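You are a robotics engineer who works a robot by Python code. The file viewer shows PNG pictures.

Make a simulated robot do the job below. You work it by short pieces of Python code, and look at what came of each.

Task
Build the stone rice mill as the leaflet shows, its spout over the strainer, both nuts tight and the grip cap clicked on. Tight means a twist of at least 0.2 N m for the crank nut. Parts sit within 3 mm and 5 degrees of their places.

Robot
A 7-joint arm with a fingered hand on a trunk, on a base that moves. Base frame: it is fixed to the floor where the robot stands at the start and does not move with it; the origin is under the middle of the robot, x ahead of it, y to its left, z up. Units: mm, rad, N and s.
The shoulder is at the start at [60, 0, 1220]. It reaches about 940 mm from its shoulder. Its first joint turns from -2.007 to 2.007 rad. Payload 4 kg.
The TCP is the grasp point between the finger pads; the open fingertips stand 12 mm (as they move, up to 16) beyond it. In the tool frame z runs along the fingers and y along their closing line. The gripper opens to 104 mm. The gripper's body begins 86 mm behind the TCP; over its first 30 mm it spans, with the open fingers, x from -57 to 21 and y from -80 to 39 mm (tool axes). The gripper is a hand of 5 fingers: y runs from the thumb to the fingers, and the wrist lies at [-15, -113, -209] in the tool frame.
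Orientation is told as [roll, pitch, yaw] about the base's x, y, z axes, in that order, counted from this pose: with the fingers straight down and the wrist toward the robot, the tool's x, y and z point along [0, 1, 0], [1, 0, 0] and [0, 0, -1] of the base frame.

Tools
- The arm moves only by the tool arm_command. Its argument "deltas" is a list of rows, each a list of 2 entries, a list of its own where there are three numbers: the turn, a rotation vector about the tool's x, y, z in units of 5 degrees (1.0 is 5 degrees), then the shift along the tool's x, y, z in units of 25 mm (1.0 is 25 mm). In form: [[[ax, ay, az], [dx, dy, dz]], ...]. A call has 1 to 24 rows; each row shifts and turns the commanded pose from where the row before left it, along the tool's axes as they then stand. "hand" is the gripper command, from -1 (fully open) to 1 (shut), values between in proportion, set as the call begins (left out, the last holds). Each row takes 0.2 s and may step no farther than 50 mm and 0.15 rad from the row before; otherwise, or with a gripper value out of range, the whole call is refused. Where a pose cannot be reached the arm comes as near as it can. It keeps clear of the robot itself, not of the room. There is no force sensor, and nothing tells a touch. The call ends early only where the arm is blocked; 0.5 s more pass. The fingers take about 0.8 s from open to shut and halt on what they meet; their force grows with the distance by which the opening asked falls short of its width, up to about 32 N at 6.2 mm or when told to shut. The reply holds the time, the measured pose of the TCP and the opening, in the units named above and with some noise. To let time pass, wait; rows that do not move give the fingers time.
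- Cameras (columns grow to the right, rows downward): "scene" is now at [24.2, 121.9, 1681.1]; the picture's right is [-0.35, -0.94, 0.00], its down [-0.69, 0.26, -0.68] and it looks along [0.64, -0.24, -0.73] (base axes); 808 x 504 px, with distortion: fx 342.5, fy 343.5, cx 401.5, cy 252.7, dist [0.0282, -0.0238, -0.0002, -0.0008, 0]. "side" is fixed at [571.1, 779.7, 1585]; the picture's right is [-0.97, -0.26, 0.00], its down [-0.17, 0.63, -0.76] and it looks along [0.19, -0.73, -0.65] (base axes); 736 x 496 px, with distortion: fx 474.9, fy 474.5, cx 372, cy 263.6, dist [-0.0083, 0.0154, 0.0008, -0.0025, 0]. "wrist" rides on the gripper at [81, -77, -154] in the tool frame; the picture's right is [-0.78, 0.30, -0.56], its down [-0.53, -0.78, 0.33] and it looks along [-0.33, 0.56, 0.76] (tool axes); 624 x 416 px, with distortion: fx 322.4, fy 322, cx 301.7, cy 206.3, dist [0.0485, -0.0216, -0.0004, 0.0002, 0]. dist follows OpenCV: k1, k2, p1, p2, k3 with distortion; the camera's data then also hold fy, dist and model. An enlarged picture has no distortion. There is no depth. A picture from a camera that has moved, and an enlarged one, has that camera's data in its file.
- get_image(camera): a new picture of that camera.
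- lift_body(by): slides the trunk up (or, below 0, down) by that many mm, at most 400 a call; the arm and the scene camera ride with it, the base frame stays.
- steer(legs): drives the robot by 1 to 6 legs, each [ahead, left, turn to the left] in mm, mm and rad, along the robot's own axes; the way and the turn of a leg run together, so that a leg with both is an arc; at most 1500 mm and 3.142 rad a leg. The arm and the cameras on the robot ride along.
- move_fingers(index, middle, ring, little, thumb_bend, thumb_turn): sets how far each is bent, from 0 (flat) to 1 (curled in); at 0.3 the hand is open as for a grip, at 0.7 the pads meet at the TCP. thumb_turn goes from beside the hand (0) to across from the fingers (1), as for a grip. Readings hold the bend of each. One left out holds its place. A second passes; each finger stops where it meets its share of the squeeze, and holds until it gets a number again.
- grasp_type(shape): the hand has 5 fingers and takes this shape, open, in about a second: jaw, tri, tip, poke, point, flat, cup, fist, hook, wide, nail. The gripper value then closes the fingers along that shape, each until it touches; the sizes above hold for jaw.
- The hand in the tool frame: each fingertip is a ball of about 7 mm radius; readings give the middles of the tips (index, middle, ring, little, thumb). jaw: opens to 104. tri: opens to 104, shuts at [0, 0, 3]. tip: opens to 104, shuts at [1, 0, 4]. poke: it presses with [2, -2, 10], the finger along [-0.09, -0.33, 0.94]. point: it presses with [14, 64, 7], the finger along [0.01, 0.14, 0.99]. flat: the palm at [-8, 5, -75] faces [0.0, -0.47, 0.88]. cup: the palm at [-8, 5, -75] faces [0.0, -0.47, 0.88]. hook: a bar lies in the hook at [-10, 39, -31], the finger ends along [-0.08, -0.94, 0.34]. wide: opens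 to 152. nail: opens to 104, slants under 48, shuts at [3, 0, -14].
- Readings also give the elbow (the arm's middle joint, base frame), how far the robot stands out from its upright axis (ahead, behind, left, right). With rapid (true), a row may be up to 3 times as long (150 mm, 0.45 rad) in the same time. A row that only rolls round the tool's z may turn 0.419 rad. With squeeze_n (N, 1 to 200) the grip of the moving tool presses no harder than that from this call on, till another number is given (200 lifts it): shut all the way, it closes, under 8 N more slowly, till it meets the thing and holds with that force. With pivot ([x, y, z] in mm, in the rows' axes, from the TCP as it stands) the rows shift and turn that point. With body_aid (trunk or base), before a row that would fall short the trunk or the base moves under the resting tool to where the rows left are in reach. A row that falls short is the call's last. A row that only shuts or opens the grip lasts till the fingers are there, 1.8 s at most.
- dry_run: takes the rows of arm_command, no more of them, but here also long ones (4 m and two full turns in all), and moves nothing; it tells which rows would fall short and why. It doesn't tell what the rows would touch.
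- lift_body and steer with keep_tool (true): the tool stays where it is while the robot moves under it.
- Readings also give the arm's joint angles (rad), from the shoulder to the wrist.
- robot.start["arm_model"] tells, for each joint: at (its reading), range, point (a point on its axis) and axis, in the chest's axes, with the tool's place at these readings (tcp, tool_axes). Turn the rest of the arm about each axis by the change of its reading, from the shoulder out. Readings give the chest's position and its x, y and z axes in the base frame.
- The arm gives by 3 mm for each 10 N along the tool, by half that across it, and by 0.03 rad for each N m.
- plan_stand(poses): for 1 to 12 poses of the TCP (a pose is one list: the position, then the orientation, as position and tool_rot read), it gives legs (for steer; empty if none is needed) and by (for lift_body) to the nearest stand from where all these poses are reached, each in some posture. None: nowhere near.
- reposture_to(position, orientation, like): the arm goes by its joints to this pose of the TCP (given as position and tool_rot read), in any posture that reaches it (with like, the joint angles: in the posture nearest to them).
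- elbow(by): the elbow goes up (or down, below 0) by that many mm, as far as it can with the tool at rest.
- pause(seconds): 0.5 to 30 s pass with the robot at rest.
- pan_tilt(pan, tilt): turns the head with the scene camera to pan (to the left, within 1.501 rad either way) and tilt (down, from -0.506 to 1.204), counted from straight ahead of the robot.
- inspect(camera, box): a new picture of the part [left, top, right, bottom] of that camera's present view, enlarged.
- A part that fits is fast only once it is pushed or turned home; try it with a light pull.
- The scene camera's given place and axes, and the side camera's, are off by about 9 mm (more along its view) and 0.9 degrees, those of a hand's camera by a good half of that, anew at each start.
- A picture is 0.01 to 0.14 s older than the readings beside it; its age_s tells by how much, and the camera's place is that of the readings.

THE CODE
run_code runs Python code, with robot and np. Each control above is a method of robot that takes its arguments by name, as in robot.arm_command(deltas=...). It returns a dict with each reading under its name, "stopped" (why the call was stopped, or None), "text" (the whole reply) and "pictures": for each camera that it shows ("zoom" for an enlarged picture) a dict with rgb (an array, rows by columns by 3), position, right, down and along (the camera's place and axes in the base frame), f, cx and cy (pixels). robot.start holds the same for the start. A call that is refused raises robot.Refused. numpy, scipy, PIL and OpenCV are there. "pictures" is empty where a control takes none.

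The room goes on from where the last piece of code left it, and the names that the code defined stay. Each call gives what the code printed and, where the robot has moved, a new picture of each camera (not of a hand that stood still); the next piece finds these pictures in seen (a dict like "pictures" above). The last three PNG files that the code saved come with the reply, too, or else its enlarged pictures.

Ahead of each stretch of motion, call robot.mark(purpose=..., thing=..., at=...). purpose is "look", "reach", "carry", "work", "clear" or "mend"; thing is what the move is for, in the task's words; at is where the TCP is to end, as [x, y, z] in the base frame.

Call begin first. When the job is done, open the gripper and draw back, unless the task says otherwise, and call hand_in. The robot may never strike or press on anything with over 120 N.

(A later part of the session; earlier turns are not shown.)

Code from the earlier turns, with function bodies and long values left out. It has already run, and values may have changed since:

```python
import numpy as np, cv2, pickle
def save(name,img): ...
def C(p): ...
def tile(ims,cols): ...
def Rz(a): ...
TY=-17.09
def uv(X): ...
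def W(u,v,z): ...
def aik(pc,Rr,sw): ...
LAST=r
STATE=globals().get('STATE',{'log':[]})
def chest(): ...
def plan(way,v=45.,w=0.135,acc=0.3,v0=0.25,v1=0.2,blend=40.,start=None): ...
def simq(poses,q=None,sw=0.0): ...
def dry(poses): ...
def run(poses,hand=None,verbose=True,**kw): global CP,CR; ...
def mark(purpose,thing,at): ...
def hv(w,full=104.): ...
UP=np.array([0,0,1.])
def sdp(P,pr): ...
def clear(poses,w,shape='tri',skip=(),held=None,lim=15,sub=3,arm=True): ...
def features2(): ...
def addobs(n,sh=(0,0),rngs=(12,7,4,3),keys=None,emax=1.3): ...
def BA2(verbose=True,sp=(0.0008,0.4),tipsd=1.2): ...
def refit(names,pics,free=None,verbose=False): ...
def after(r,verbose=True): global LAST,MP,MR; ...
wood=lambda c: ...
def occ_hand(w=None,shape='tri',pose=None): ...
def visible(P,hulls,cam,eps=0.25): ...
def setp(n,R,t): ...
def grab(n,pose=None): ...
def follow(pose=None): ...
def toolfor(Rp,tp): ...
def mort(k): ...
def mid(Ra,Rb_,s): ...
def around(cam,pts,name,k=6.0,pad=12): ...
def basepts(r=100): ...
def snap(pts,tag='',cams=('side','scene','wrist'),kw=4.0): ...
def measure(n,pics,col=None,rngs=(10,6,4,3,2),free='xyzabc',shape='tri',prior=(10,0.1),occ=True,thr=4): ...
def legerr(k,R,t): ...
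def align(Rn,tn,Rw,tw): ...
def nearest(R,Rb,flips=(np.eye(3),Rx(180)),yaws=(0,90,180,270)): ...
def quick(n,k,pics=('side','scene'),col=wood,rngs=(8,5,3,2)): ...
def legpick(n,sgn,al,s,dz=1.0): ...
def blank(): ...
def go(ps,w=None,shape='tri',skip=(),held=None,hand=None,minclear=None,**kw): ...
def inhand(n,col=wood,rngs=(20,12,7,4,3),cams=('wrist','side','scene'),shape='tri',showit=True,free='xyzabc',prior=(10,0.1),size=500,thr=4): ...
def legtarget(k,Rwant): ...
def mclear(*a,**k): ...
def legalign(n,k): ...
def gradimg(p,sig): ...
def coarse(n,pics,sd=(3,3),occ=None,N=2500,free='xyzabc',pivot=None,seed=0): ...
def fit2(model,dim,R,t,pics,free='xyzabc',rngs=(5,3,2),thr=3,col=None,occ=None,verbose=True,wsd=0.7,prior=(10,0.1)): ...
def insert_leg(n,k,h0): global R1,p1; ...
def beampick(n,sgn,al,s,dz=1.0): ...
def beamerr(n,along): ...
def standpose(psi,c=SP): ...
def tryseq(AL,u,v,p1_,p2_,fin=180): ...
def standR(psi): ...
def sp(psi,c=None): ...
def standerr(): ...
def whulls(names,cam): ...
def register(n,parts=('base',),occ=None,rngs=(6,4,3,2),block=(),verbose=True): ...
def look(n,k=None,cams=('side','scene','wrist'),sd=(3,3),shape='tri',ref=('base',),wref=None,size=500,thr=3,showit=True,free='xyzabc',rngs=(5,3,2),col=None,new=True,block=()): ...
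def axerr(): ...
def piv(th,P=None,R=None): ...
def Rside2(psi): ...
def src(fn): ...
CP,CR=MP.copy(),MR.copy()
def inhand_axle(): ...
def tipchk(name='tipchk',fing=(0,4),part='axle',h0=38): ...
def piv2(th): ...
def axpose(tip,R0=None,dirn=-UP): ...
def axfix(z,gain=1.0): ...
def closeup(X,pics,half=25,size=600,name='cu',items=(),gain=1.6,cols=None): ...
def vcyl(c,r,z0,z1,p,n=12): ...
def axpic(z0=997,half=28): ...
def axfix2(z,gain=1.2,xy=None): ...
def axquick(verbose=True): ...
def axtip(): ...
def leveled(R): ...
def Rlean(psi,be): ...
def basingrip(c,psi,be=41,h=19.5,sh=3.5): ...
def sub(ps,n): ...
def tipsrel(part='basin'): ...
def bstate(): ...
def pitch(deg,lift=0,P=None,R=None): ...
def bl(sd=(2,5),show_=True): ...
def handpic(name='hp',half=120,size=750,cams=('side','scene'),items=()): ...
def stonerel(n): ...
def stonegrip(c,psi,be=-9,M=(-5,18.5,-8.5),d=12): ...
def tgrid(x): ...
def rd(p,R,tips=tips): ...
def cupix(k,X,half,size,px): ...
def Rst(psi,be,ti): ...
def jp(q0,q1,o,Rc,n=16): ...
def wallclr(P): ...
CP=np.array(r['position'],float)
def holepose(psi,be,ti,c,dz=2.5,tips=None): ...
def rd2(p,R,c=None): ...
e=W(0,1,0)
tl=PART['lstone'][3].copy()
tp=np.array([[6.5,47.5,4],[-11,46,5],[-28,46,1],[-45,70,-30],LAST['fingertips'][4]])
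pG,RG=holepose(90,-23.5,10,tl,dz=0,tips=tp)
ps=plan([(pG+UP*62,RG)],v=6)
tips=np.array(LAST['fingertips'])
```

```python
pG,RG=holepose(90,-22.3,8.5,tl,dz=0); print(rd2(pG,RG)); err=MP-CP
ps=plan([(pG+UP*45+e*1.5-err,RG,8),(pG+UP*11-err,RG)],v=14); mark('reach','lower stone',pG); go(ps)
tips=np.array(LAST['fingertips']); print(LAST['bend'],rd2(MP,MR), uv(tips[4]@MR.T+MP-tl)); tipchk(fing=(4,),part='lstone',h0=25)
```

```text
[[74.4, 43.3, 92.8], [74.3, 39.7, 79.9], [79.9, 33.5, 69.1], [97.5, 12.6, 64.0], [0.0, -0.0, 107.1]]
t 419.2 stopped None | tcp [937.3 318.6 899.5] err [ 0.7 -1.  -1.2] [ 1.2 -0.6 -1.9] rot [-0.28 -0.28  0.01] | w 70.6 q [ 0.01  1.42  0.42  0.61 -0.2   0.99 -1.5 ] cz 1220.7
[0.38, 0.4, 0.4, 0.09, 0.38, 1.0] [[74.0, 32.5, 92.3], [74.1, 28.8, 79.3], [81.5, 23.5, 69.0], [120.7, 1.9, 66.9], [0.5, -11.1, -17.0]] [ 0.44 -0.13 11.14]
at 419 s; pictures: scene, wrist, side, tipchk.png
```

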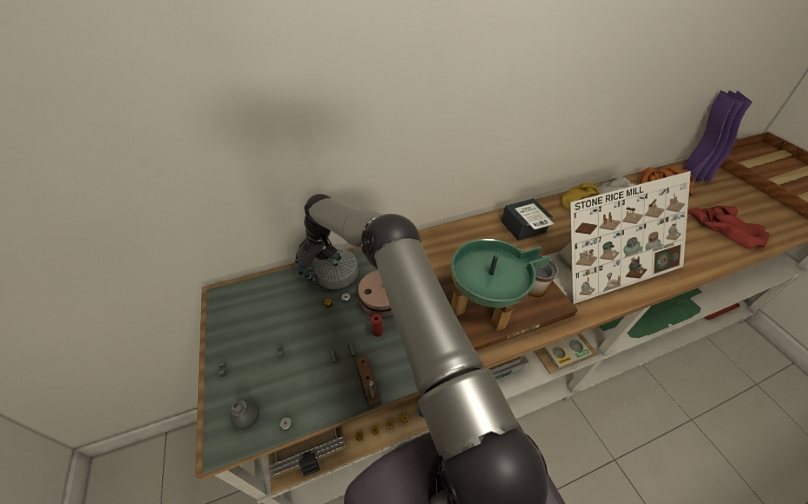

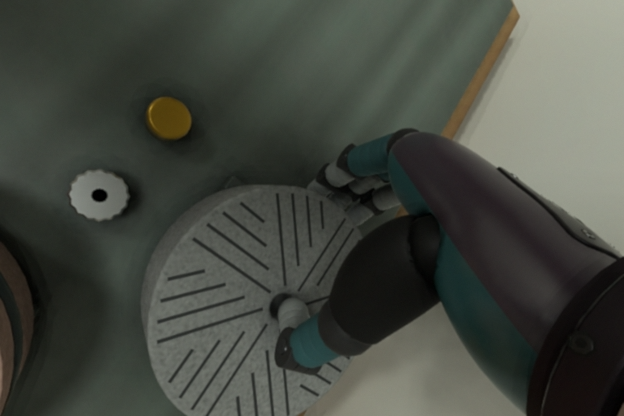

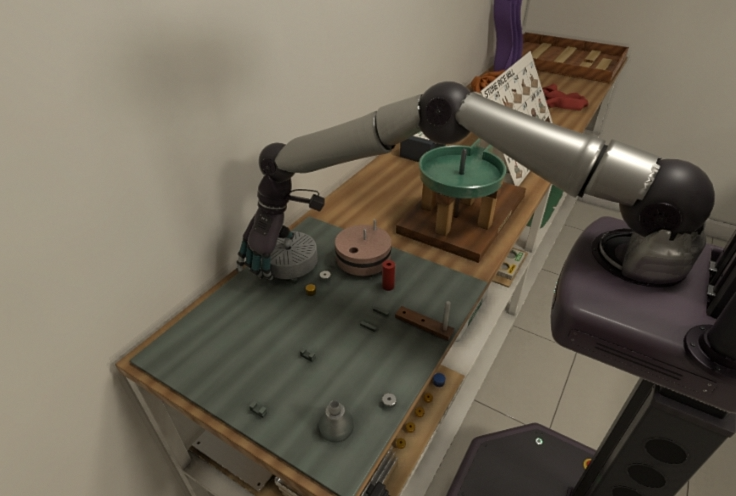

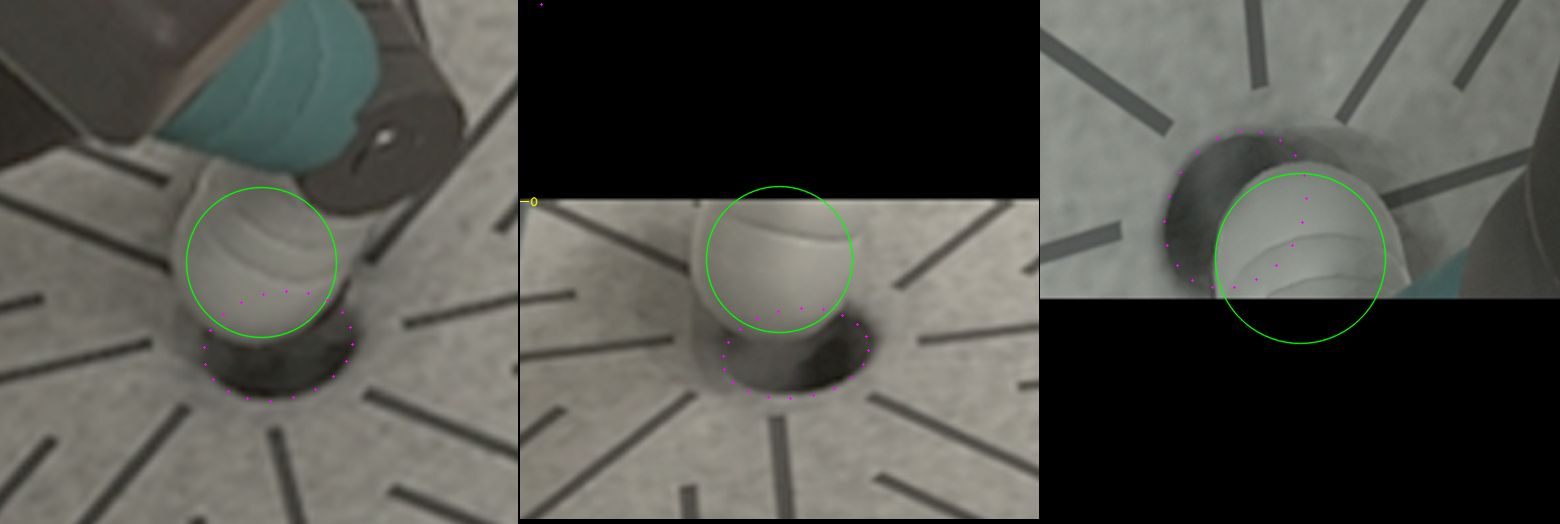

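```python
ps=plan([(CP+W(-0.7,-1.4,-4),CR,2),(CP+W(-0.7,-1.4,-13.5),CR)],v=6); mark('reach','lower stone',ps[-1][0]); go(ps)
tips=np.array(LAST['fingertips']); print(tips.tolist()); print(rd2(MP,MR), uv(tips[4]@MR.T+MP-tl))
assert np.hypot(*(tips[4]@MR.T+MP-tl)[:2])<2.8
after(robot.move_fingers(index=0.57,middle=0.58,ring=0.62)); tips=np.array(LAST['fingertips']); print(LAST['bend'],tips.tolist()); print(rd2(MP,MR), uv(tips[4]@MR.T+MP-tl)); handpic(half=80,size=750)
```

```text
t 420.5 stopped None | tcp [937.2 318.5 893.8] err [1.4 0.3 6.7] [1.2 0.6 6.2] rot [-0.66 -0.04 -0.11] | w 70.6 q [-0.    1.44  0.41  0.59 -0.2   0.99 -1.5 ] cz 1221.5
[[5.8, 48.4, 4.2], [-11.1, 45.9, 3.8], [-27.3, 46.9, 0.0], [-50.4, 70.9, -30.1], [-0.1, -36.9, -8.4]]
[[73.8, 38.5, 92.3], [73.8, 34.8, 79.3], [81.2, 29.5, 69.0], [120.6, 8.3, 66.8], [0.9, -7.1, 24.4]] [0.79 0.36 7.09]
t 421.8 stopped None | tcp [936.1 319.9 888.3] err [0.2 1.7 1.1] [0.8 2.2 2.2] rot [0.21 0.08 0.08] | w 63.0 q [ 0.01  1.45  0.43  0.59 -0.19  0.99 -1.52] cz 1221.5
[0.5, 0.53, 0.59, 0.09, 0.38, 0.98] [[7.5, 33.8, 4.7], [-10.4, 29.9, 4.6], [-29.3, 20.5, 0.6], [-50.4, 70.9, -30.1], [2.3, -44.4, -5.1]]
[[61.9, 38.5, 95.5], [60.2, 34.6, 78.7], [60.8, 24.8, 60.5], [121.4, 12.8, 67.6], [7.2, -0.6, -106.5]] [-2.05 -6.9   0.55]
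at 422 s; pictures: scene, wrist, side, hp.png
```

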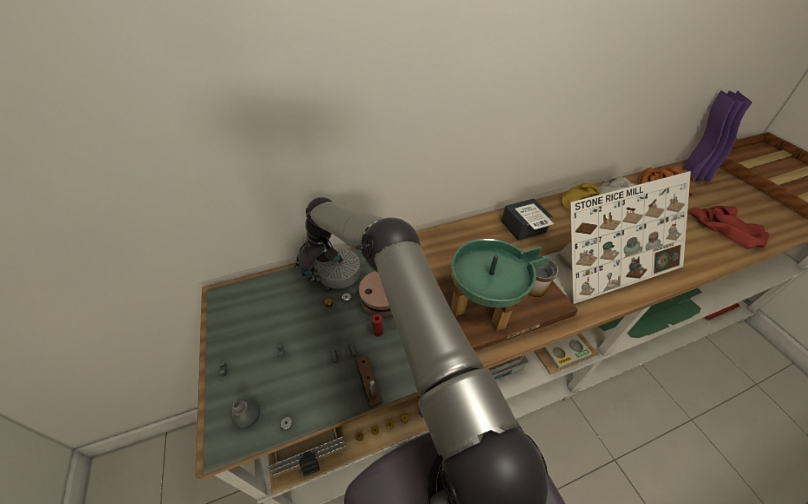

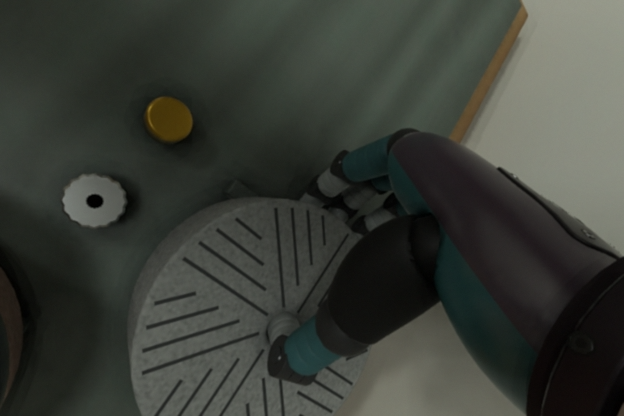

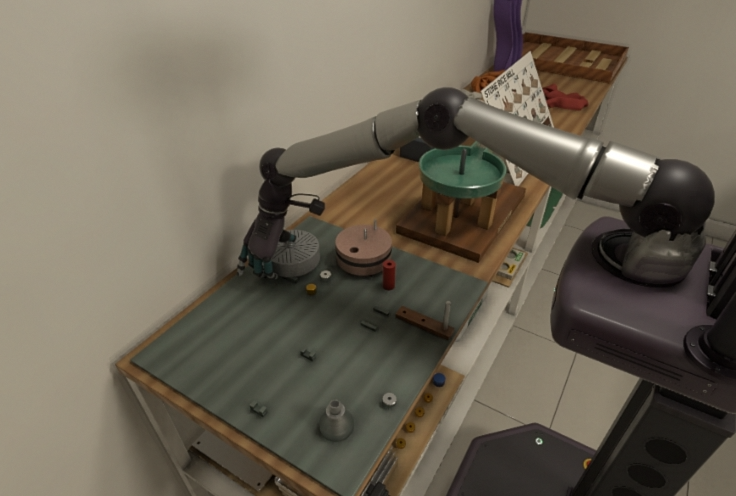

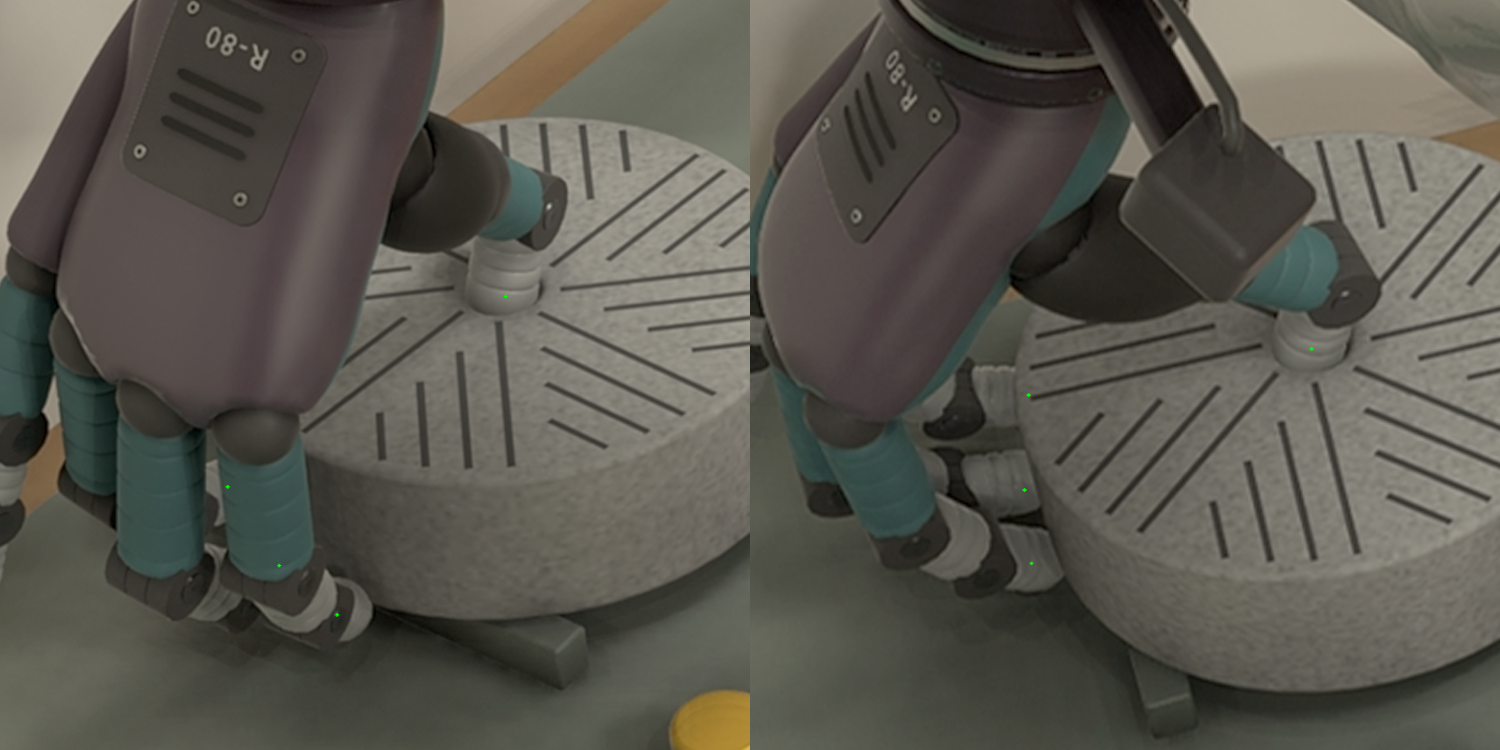

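```python
setp('lstone',np.eye(3),tl+W(-2,-7.5,0)); grab('lstone')
ps=plan([(CP+W(0,1.5,25),CR)],v=7); mark('carry','lower stone',ps[-1][0]); go(ps); follow()
tips=np.array(LAST['fingertips']); print(LAST['bend'],tips.tolist()); handpic(half=100,size=750,items=['lstone'])
```

```text
t 423.5 stopped None | tcp [935.9 320.5 913.1] err [0.  0.8 1. ] [0.3 1.6 0.7] rot [ 0.1  -0.01 -0.1 ] | w 45.8 q [ 0.01  1.39  0.42  0.63 -0.19  1.   -1.5 ] cz 1221.6
[0.58, 0.62, 0.68, 0.09, 0.38, 1.0] [[7.3, 22.4, 4.4], [-11.5, 19.6, 1.2], [-28.0, 12.2, -0.5], [-50.4, 70.9, -30.1], [0.2, -36.9, -6.6]]
at 424 s; pictures: scene, wrist, side, hp.png
```

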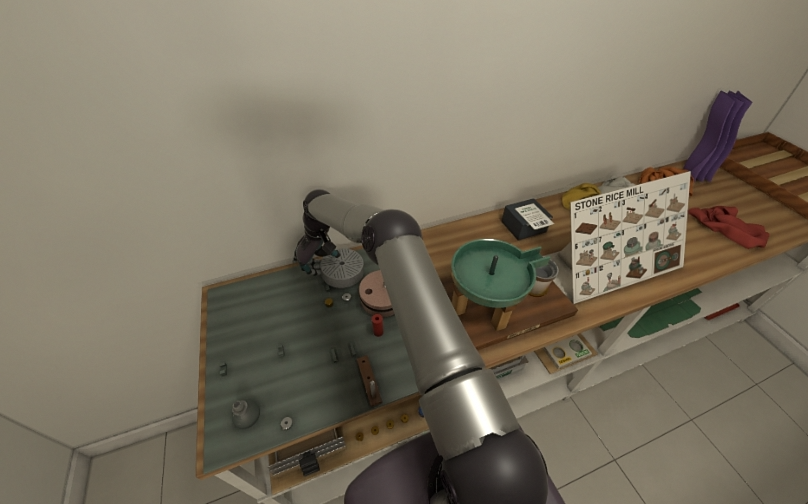

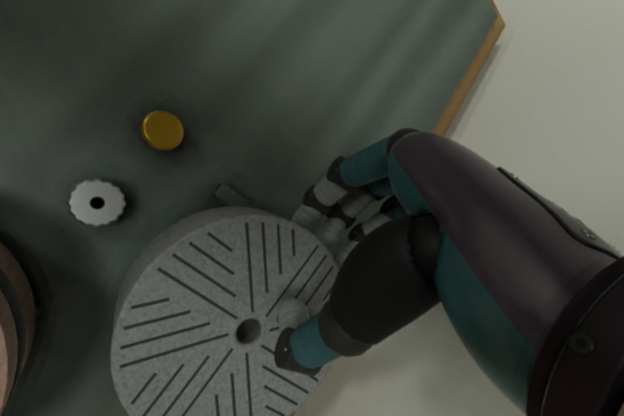

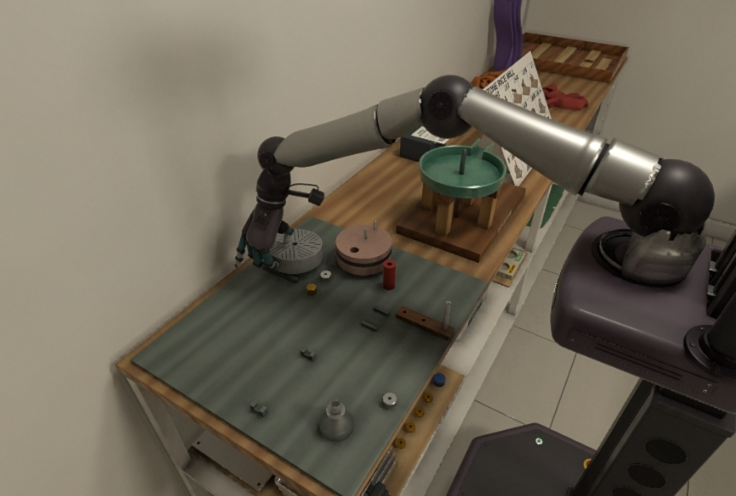

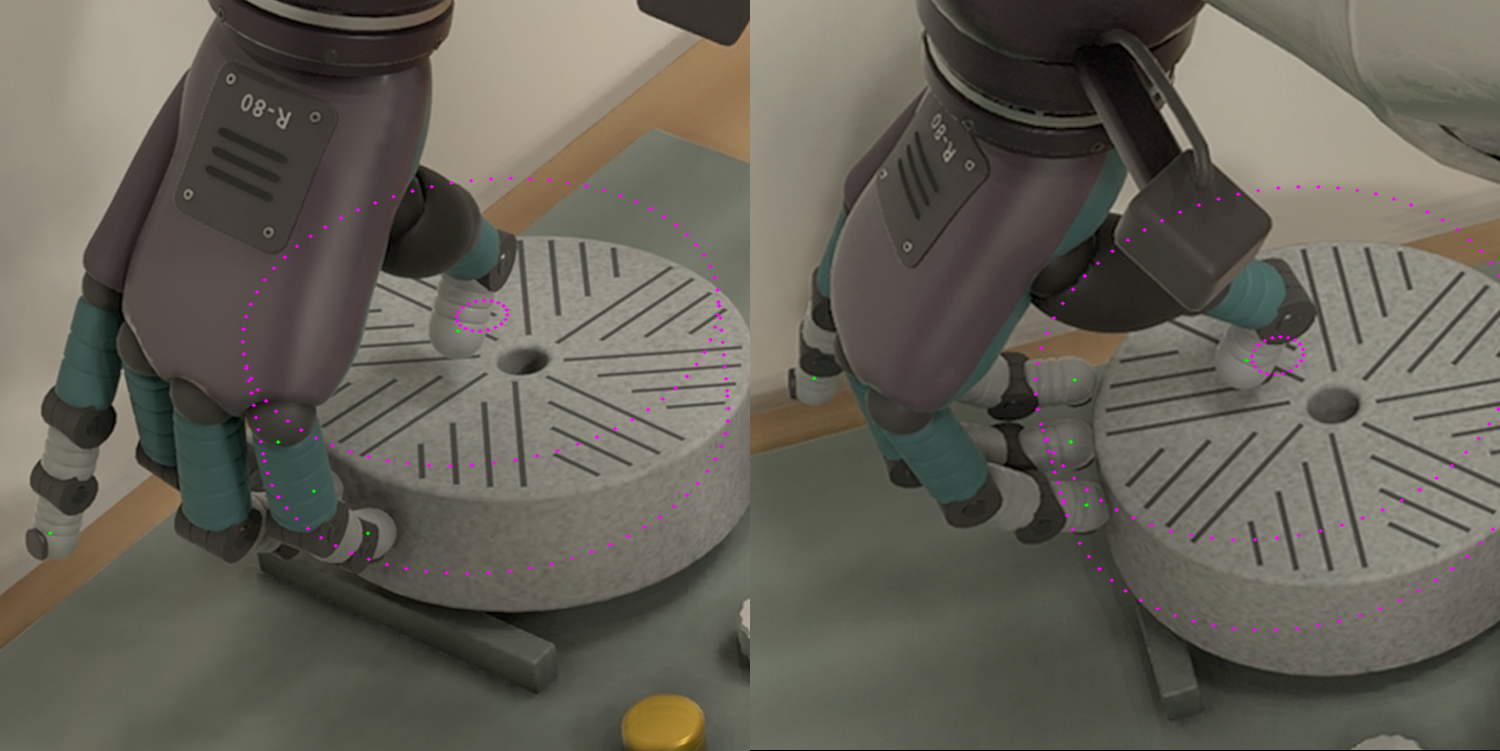

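```python
STATE['held']=None; setp('lstone',np.eye(3),W(932,268,909))
R_,t_=look('lstone',sd=(4,3),ref=None,shape='jaw',free='xyzab'); print(uv(t_),np.degrees(uv(R_[:,2])[:2])); stonerel('lstone')
tl=t_.copy(); o,Rc=chest(); tp=np.array([[5.8,48.4,4.2],[-11.1,45.9,3.8],[-27.3,46.9,0],[-50.4,70.9,-30.1],[0.5,-36.8,-7]]); tips=tp
for psi,be,ti in((-90,-23,-4),(-90,-23,-8),(-75,-23,-6),(-105,-23,-6),(90,-23,4)):
    p,R=holepose(psi,be,ti,tl,dz=0,tips=tp); s=aik(Rc.T@(p-o),Rc.T@R,0); print(psi,be,ti,rd2(p,R)[:4],s[0] if s else None); clear([(p,R)],85,'jaw',skip=('lstone',),lim=30)
```

```text
coarse [-0.   0.4  0.8] [ 3.9 -0.2  0. ] score 1.728
fit2 [931.7 268.7 910. ] [(102, 0.25), (135, 0.19), (100, 0.3)] cam shifts [[2.3, -2.4, -2.6], [0.7, -0.1, -0.7], [-0.3, 0.3, 0.0]]
[931.71 268.66 909.96] [-0.11 -4.09]
   centre in tool [  7.4 -46.8  21.7] tips r,depth: [[69.7, 15.3], [71.5, 8.8], [72.3, 1.9], [141.0, -1.3], [22.0, -21.6]] lean [-0.1 -4.1]
-90 -23 -4 [[74.5, 43.2, -85.3], [72.4, 43.0, -98.6], [78.4, 40.9, -110.3], [118.9, 24.1, -116.1]] [-0.07  1.33  0.    0.78 -0.29  1.01  1.84]
clear: mat/middle 0.1@0, mat/index 2.1@0, mat/ring 2.6@0, table/middle 6.9@0, table/index 8.9@0, table/ring 9.4@0, ustone/little 14.1@0, mat/little 18.0@0, wall/camera 18.2@0, table/little 24.8@0, ustone/palm 29.4@0 of 1
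-90 -23 -8 [[74.7, 42.8, -84.8], [72.0, 43.6, -98.0], [77.5, 42.6, -110.0], [118.2, 27.5, -117.0]] [-0.07  1.29  0.    0.88 -0.32  0.91  1.92]
clear: mat/middle -0.6@0, mat/ring 0.9@0, mat/index 2.5@0, table/middle 6.2@0, table/ring 7.7@0, table/index 9.3@0, ustone/little 10.3@0, mat/little 15.1@0, table/little 21.9@0, ustone/palm 23.9@0, ustone/ring 26.5@0, wall/camera 29.9@0 of 1
-75 -23 -6 [[74.6, 43.0, -70.0], [72.2, 43.3, -83.3], [78.0, 41.8, -95.2], [118.6, 25.8, -101.6]] [-0.06  1.32  0.    0.81 -0.29  0.9   1.59]
clear: mat/middle -0.3@0, mat/ring 1.7@0, mat/index 2.3@0, table/middle 6.5@0, table/ring 8.5@0, table/index 9.1@0, mat/little 16.6@0, wall/camera 21.3@0, table/little 23.4@0 of 1
-105 -23 -6 [[74.6, 43.0, -100.0], [72.2, 43.3, -113.3], [78.0, 41.8, -125.2], [118.6, 25.8, -131.6]] [-0.09  1.31  0.    0.83 -0.3   1.03  2.14]
clear: ustone/little -8.3@0, mat/middle -0.3@0, mat/ring 1.7@0, mat/index 2.3@0, ustone/ring 4.7@0, table/middle 6.5@0, table/ring 8.5@0, table/index 9.1@0, mat/little 16.6@0, ustone/middle 20.9@0, ustone/palm 21.9@0, table/little 23.4@0 of 1
90 -23 4 [[74.1, 43.9, 93.5], [73.3, 41.5, 80.3], [80.2, 37.3, 69.4], [120.1, 17.6, 65.8]] [-0.09  1.46  0.    0.49  0.27  1.12 -1.62]
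clear: mat/index 1.3@0, mat/middle 1.5@0, mat/ring 6.3@0, table/index 8.1@0, table/middle 8.3@0, table/ring 13.1@0, mat/little 23.6@0 of 1
at 424 s; pictures: c607147.png
```

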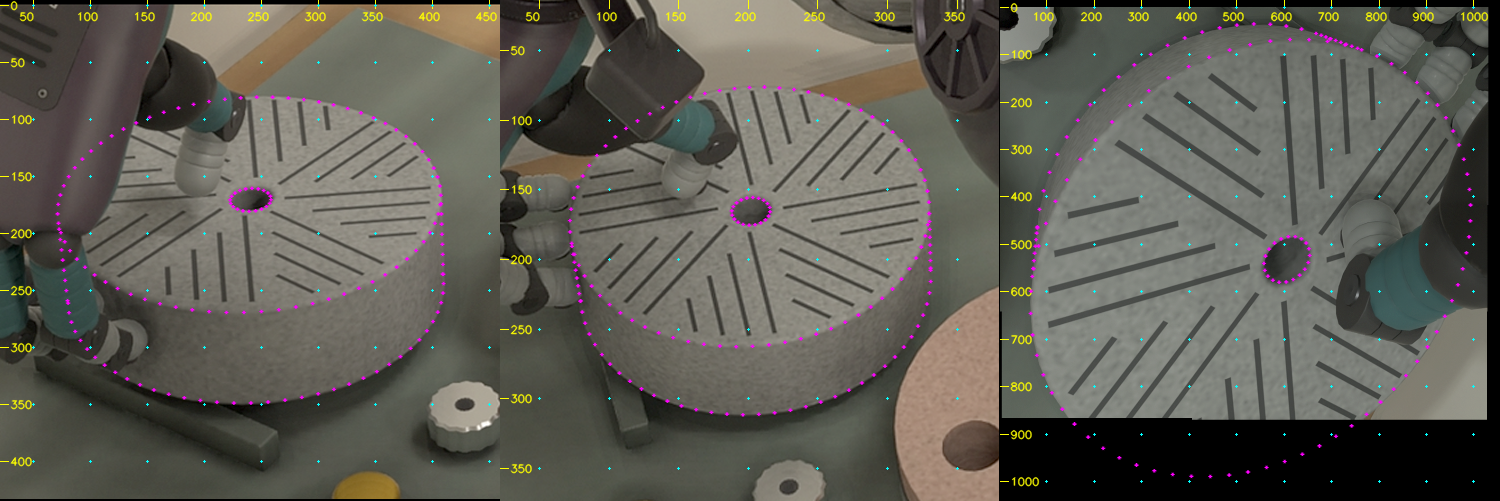

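```python
mark('mend','lower stone',CP)
after(robot.move_fingers(index=0.385,middle=0.39,ring=0.42)); print(LAST['bend'],LAST['fingertips'])
setp('lstone',np.eye(3),W(931.7,271,909))
R_,t_=look('lstone',sd=(3,3),ref=None,shape='jaw',free='xyzab',showit=False); print(uv(t_),np.degrees(uv(R_[:,2])[:2])); tl=t_.copy()
tips=np.array(LAST['fingertips'])
pG,RG=holepose(-78,-23.3,-6,tl,dz=0); print(rd2(pG,RG))
Rm=Rst(5,-20,0)
way=[(CP+W(-3,2,40),CR,20),(W(872,272,975),Rm,60),(pG+UP*62+W(-6,0,0),RG)]
ps=plan(way,v=35); print(len(ps)); clear(ps,85,'jaw',lim=30); print(dry(ps)[:200]); print(simq(ps)[::4])
```

```text
t 424.7 stopped None | tcp [934.3 319.  912.2] err [-1.5 -0.7  0. ] [-0.3  0.5  1.4] rot [-0.16  0.2  -0.01] | w 71.7 q [ 0.01  1.39  0.42  0.63 -0.19  1.   -1.5 ] cz 1222.7
[0.38, 0.39, 0.42, 0.09, 0.38, 1.0] [[5.7, 48.2, 4.2], [-11.2, 47.3, 4.6], [-27.2, 44.2, 0.5], [-50.4, 70.9, -30.1], [0.2, -36.9, -6.6]]
coarse [-0.4  1.   0.2] [-0.1  0.1  0. ] score 1.804
fit2 [931.3 271.9 909.4] [(100, 0.26), (137, 0.16), (96, 0.3)] cam shifts [[1.0, -1.1, -1.2], [0.3, 0.0, -0.3], [0.1, -0.1, 0.4]]
[931.28 271.93 909.36] [-0.06  0.14]
[[74.4, 43.0, -72.9], [73.2, 44.6, -86.0], [75.4, 41.2, -98.6], [118.6, 26.0, -104.4], [0.0, -0.0, 107.1]]
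26
clear: lstone/middle 12.1@25, lstone/index 14.1@25, lstone/ring 17.5@25, lstone/thumb 24.5@0, wall/camera 27.4@25 of 26
every row is in reach
fingertips at the last pose, as now bent (base frame): [[964.0, -87.0, 929.0], [948.0, -83.0, 928.0], [932.0, -80.0, 930.0], [903.0, -113.0, 945.0], [964.0, -12.0, 972.0]]
[[-0.12  1.34  0.    0.64  0.28  1.02 -1.65]
 [-0.11  1.19  0.    0.86  0.26  0.89 -1.26]
 [-0.09  1.08  0.    1.04  0.18  0.74 -0.72]
 [-0.07  1.    0.    1.18  0.03  0.66 -0.11]
 [-0.06  1.03  0.    1.15 -0.14  0.68  0.54]
 [-0.07  1.09  0.    1.04 -0.25  0.8   1.13]
 [-0.06  1.17  0.    0.91 -0.28  0.95  1.59]]
at 425 s; pictures: scene, wrist, side, 3012_zoom.png, 3013_zoom.png, 3014_zoom.png
```

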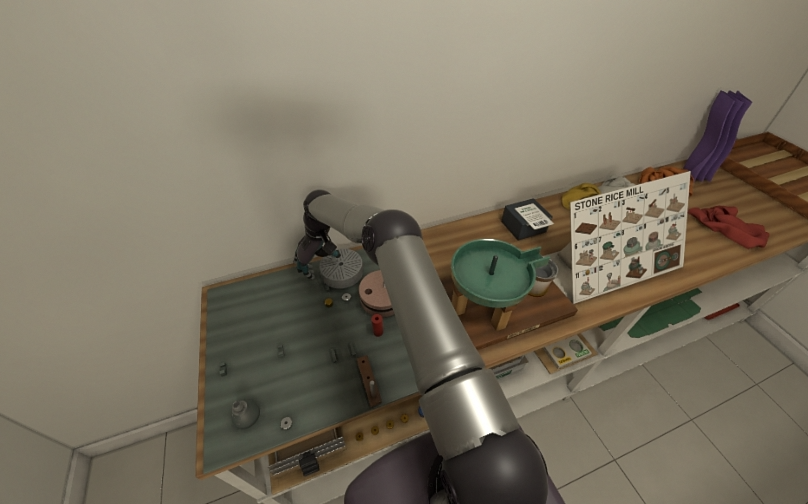

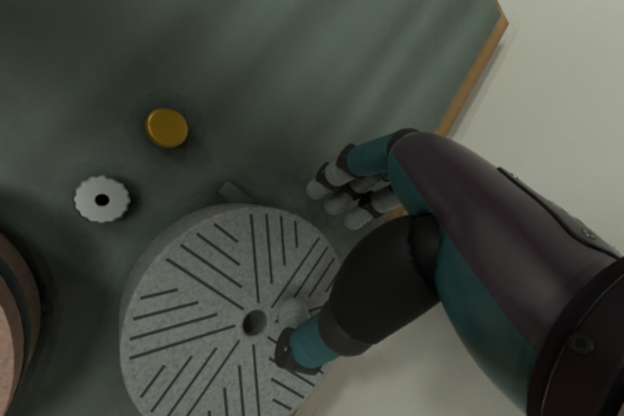

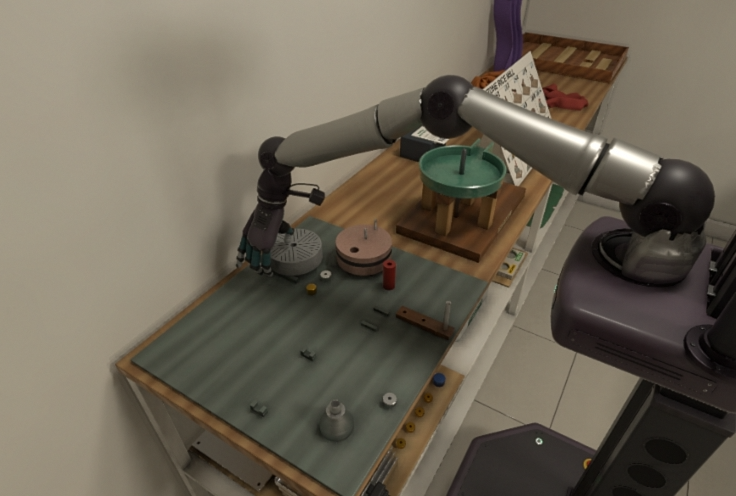

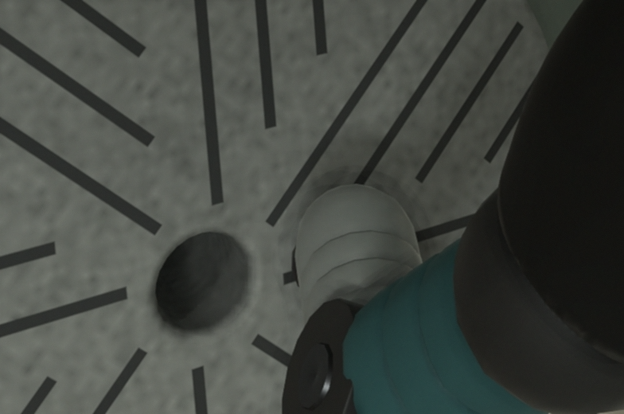

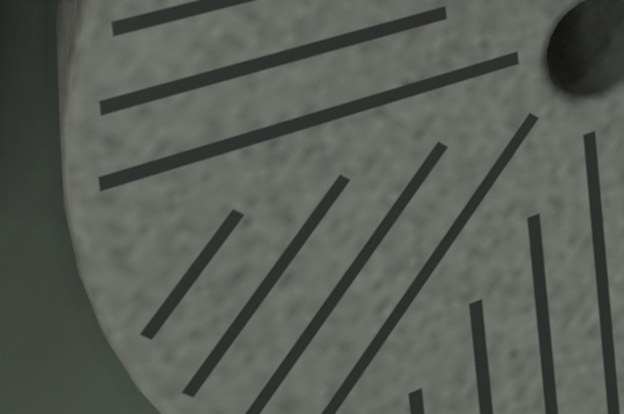

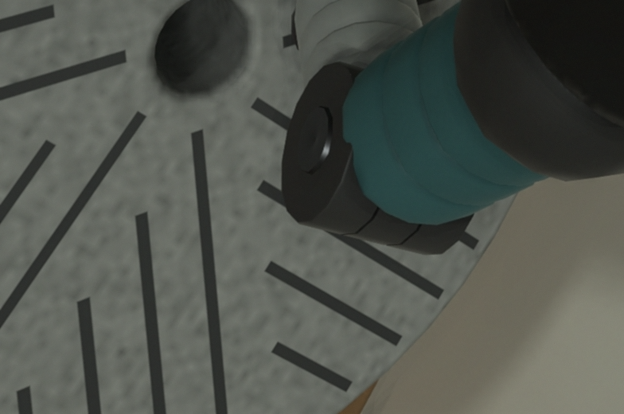

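```python
mark('mend','lower stone',ps[-1][0]); go(ps,squeeze_n=200)
R_,t_=look('lstone',sd=(3,3),ref=None,shape='jaw',free='xyz'); print(uv(t_)); tl=t_.copy(); tips=np.array(LAST['fingertips']); print(tips.tolist(),rd2(MP,MR))
```

```text
t 431.0 stopped None | tcp [932.  241.4 950.3] err [-0.3 -0.  -0.4] [-1.3  0.   0.9] rot [-0.02 -0.08  0.13] | w 71.0 q [-0.28  1.23 -0.5   0.9   0.29  0.96  1.39] cz 1222.7
coarse [ 1.4 -0.7 -1.1] [0. 0. 0.] score 1.228
fit2 [932.2 271.3 908.4] [(139, 0.29), (25, 0.38), (75, 0.35)] cam shifts [[2.1, -2.1, -2.4], [5.4, -0.6, -5.6], [-0.7, 0.0, -0.2]]
[932.22 271.33 908.4 ]
[[5.7, 47.5, 3.8], [-11.2, 47.3, 4.6], [-27.2, 44.2, 0.5], [-50.4, 70.9, -30.1], [0.2, -36.9, -6.6]] [[71.6, -20.2, -78.2], [72.5, -17.9, -91.5], [76.3, -21.3, -103.9], [120.0, -36.5, -107.7], [7.3, -62.5, 175.7]]
at 431 s; pictures: scene, wrist, side, c607969.png
```

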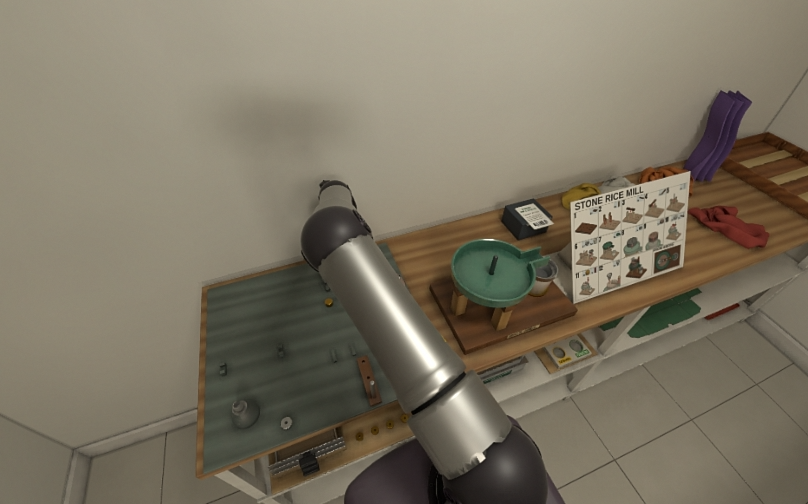

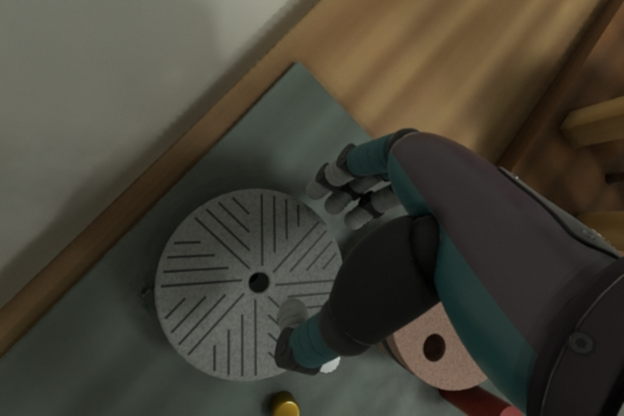

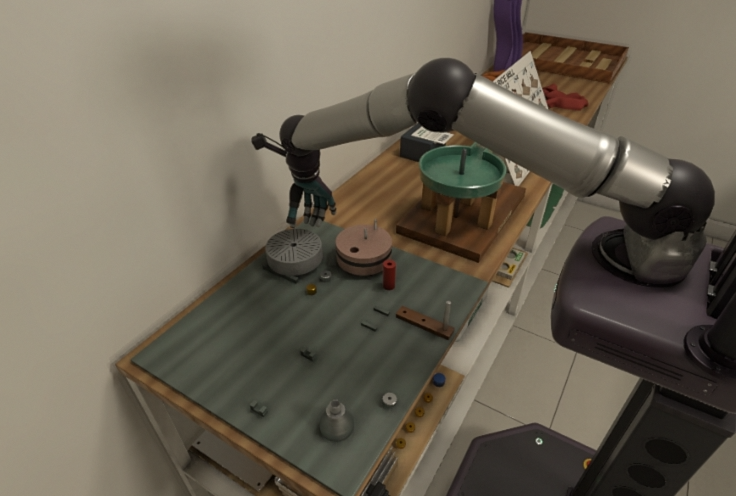

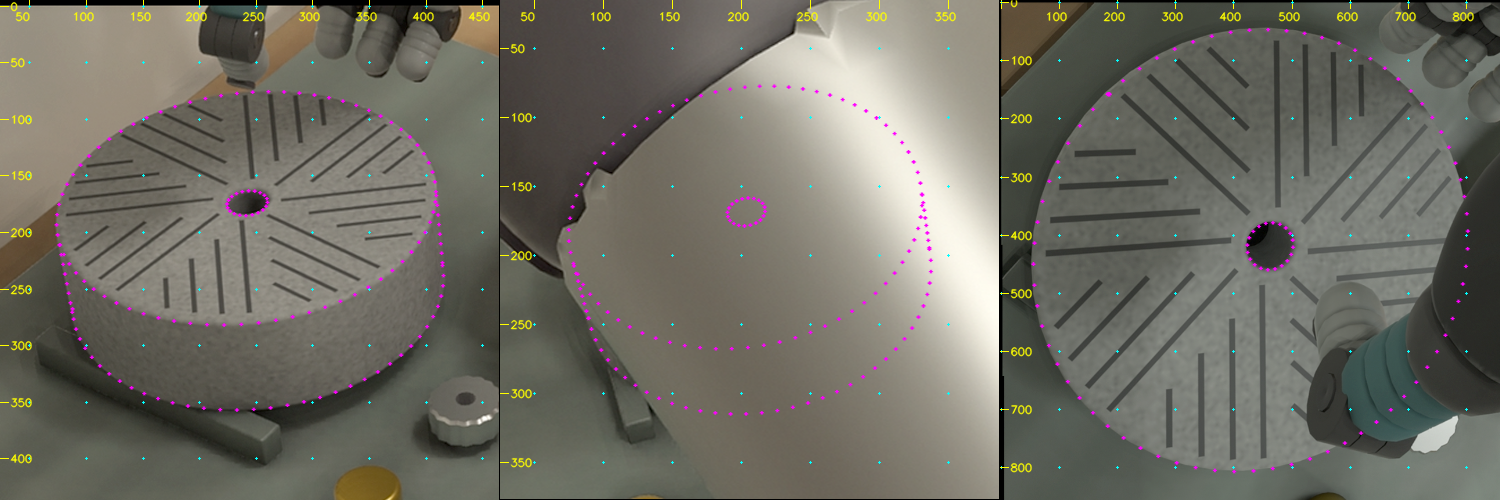

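```python
tl[2]=908.9; setp('lstone',np.eye(3),tl); e=Rz(TY-78)@[1,0,0]
pG,RG=holepose(-78,-23.0,-5,tl+e*0.8,dz=0); print(rd2(pG,RG)); err=MP-CP
ps=plan([(pG+UP*47+e*1.5-err,RG,8),(pG+UP*11.5-err,RG)],v=14); mark('reach','lower stone',pG); go(ps)
tips=np.array(LAST['fingertips']); print(LAST['bend'],rd2(MP,MR), uv(tips[4]@MR.T+MP-tl))
def thumbpic(X,half=22,items=(),cams=('side','wrist'),size=600):
    pts=X+np.array([[a,b,c] for a in(-half,half) for b in(-half,half) for c in(-half,half)]); ns=[]
    for c in cams: around(c,pts,'tp_'+c,6.0 if c!='wrist' else 3.0); ns.append('tp_'+c)
    T=np.array(LAST['fingertips'])@MR.T+MP; ims=[]
    for k in ns:
        p=C(k); rings=[t+7*(np.outer(np.cos(np.linspace(0,6.28,16)),p['right'])+np.outer(np.sin(np.linspace(0,6.28,16)),p['down'])) for t in T]
        ims.append(closeup(X,[k],half,size,None,rings+list(items),gain=1.5))
    save('tp',tile(ims,len(ims)))
thumbpic(tl+UP*5,items=['lstone'])
```

```text
[[74.9, 42.1, -73.1], [74.3, 44.1, -86.0], [76.6, 40.4, -98.4], [119.6, 24.6, -104.0], [0.8, -0.0, -78.0]]
t 432.7 stopped None | tcp [938.4 238.6 899.7] err [-1.2 -1.3 -0.6] [-1.3 -0.2 -0.3] rot [-0.02  0.07  0.05] | w 71.0 q [-0.25  1.35 -0.49  0.8   0.29  0.95  1.41] cz 1222.7
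[0.38, 0.39, 0.42, 0.09, 0.38, 1.0] [[75.9, 30.7, -74.0], [75.5, 32.7, -86.8], [78.0, 29.0, -98.9], [121.0, 13.2, -104.2], [2.2, -11.3, -109.2]] [-0.71 -2.06 11.33]
at 433 s; pictures: scene, wrist, side, tp.png
```

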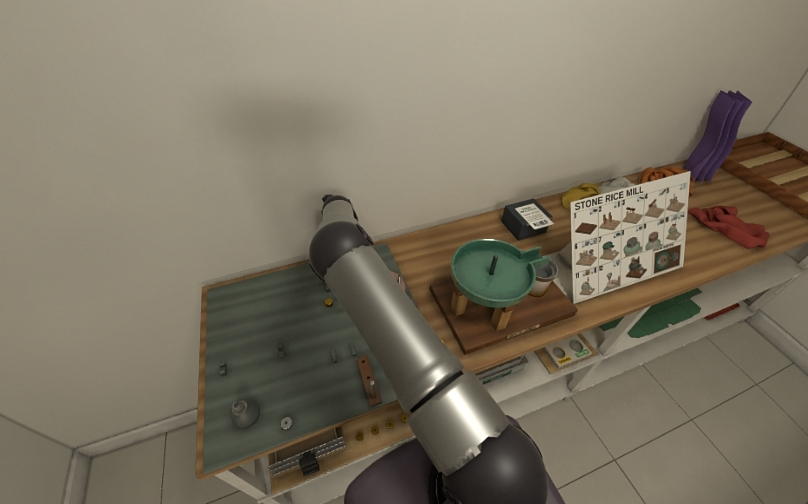

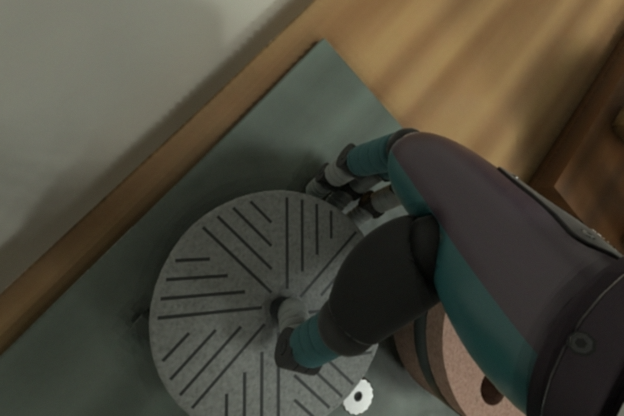

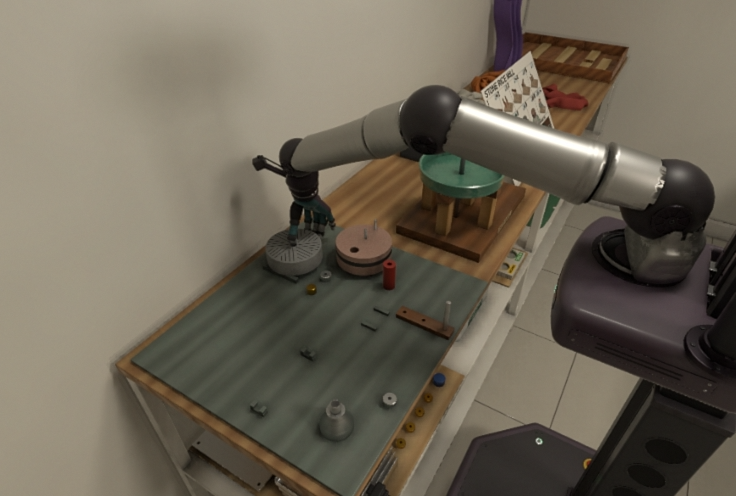

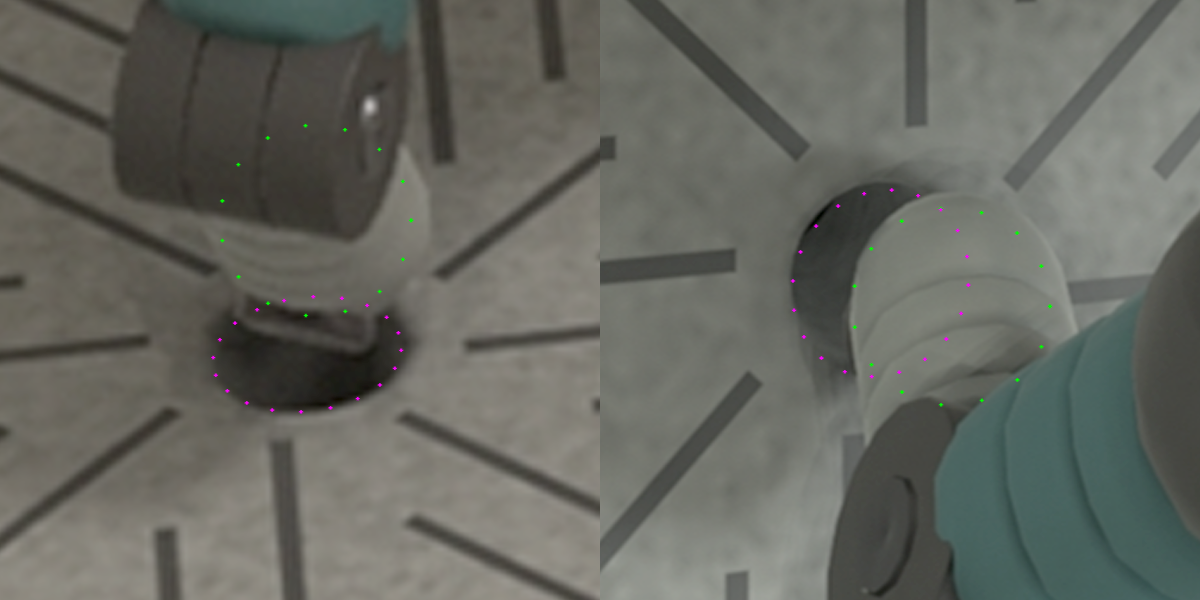

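```python
ps=plan([(CP+W(0.9,0,-4),CR,2),(CP+W(0.9,0,-13),CR)],v=6); mark('reach','lower stone',ps[-1][0]); go(ps)
tips=np.array(LAST['fingertips']); print(tips.tolist()); print(rd2(MP,MR), uv(tips[4]@MR.T+MP-tl)); thumbpic(tl+UP*5,items=['lstone'])
```

```text
t 433.9 stopped None | tcp [939.9 238.5 892.3] err [-0.5 -1.5  4.9] [-1.  -0.7  4.6] rot [ 0.22 -0.1   0.22] | w 71.8 q [-0.24  1.37 -0.49  0.78  0.29  0.94  1.41] cz 1221.8
[[5.7, 47.5, 3.8], [-11.2, 47.3, 4.6], [-27.2, 44.2, 0.5], [-50.4, 70.9, -30.1], [0.6, -38.1, -7.3]]
[[76.4, 38.3, -72.8], [75.7, 40.4, -85.5], [77.9, 36.7, -97.6], [120.9, 21.2, -103.4], [1.7, -5.1, -60.8]] [ 0.83 -1.48  5.11]
at 434 s; pictures: scene, wrist, side, tp.png
```

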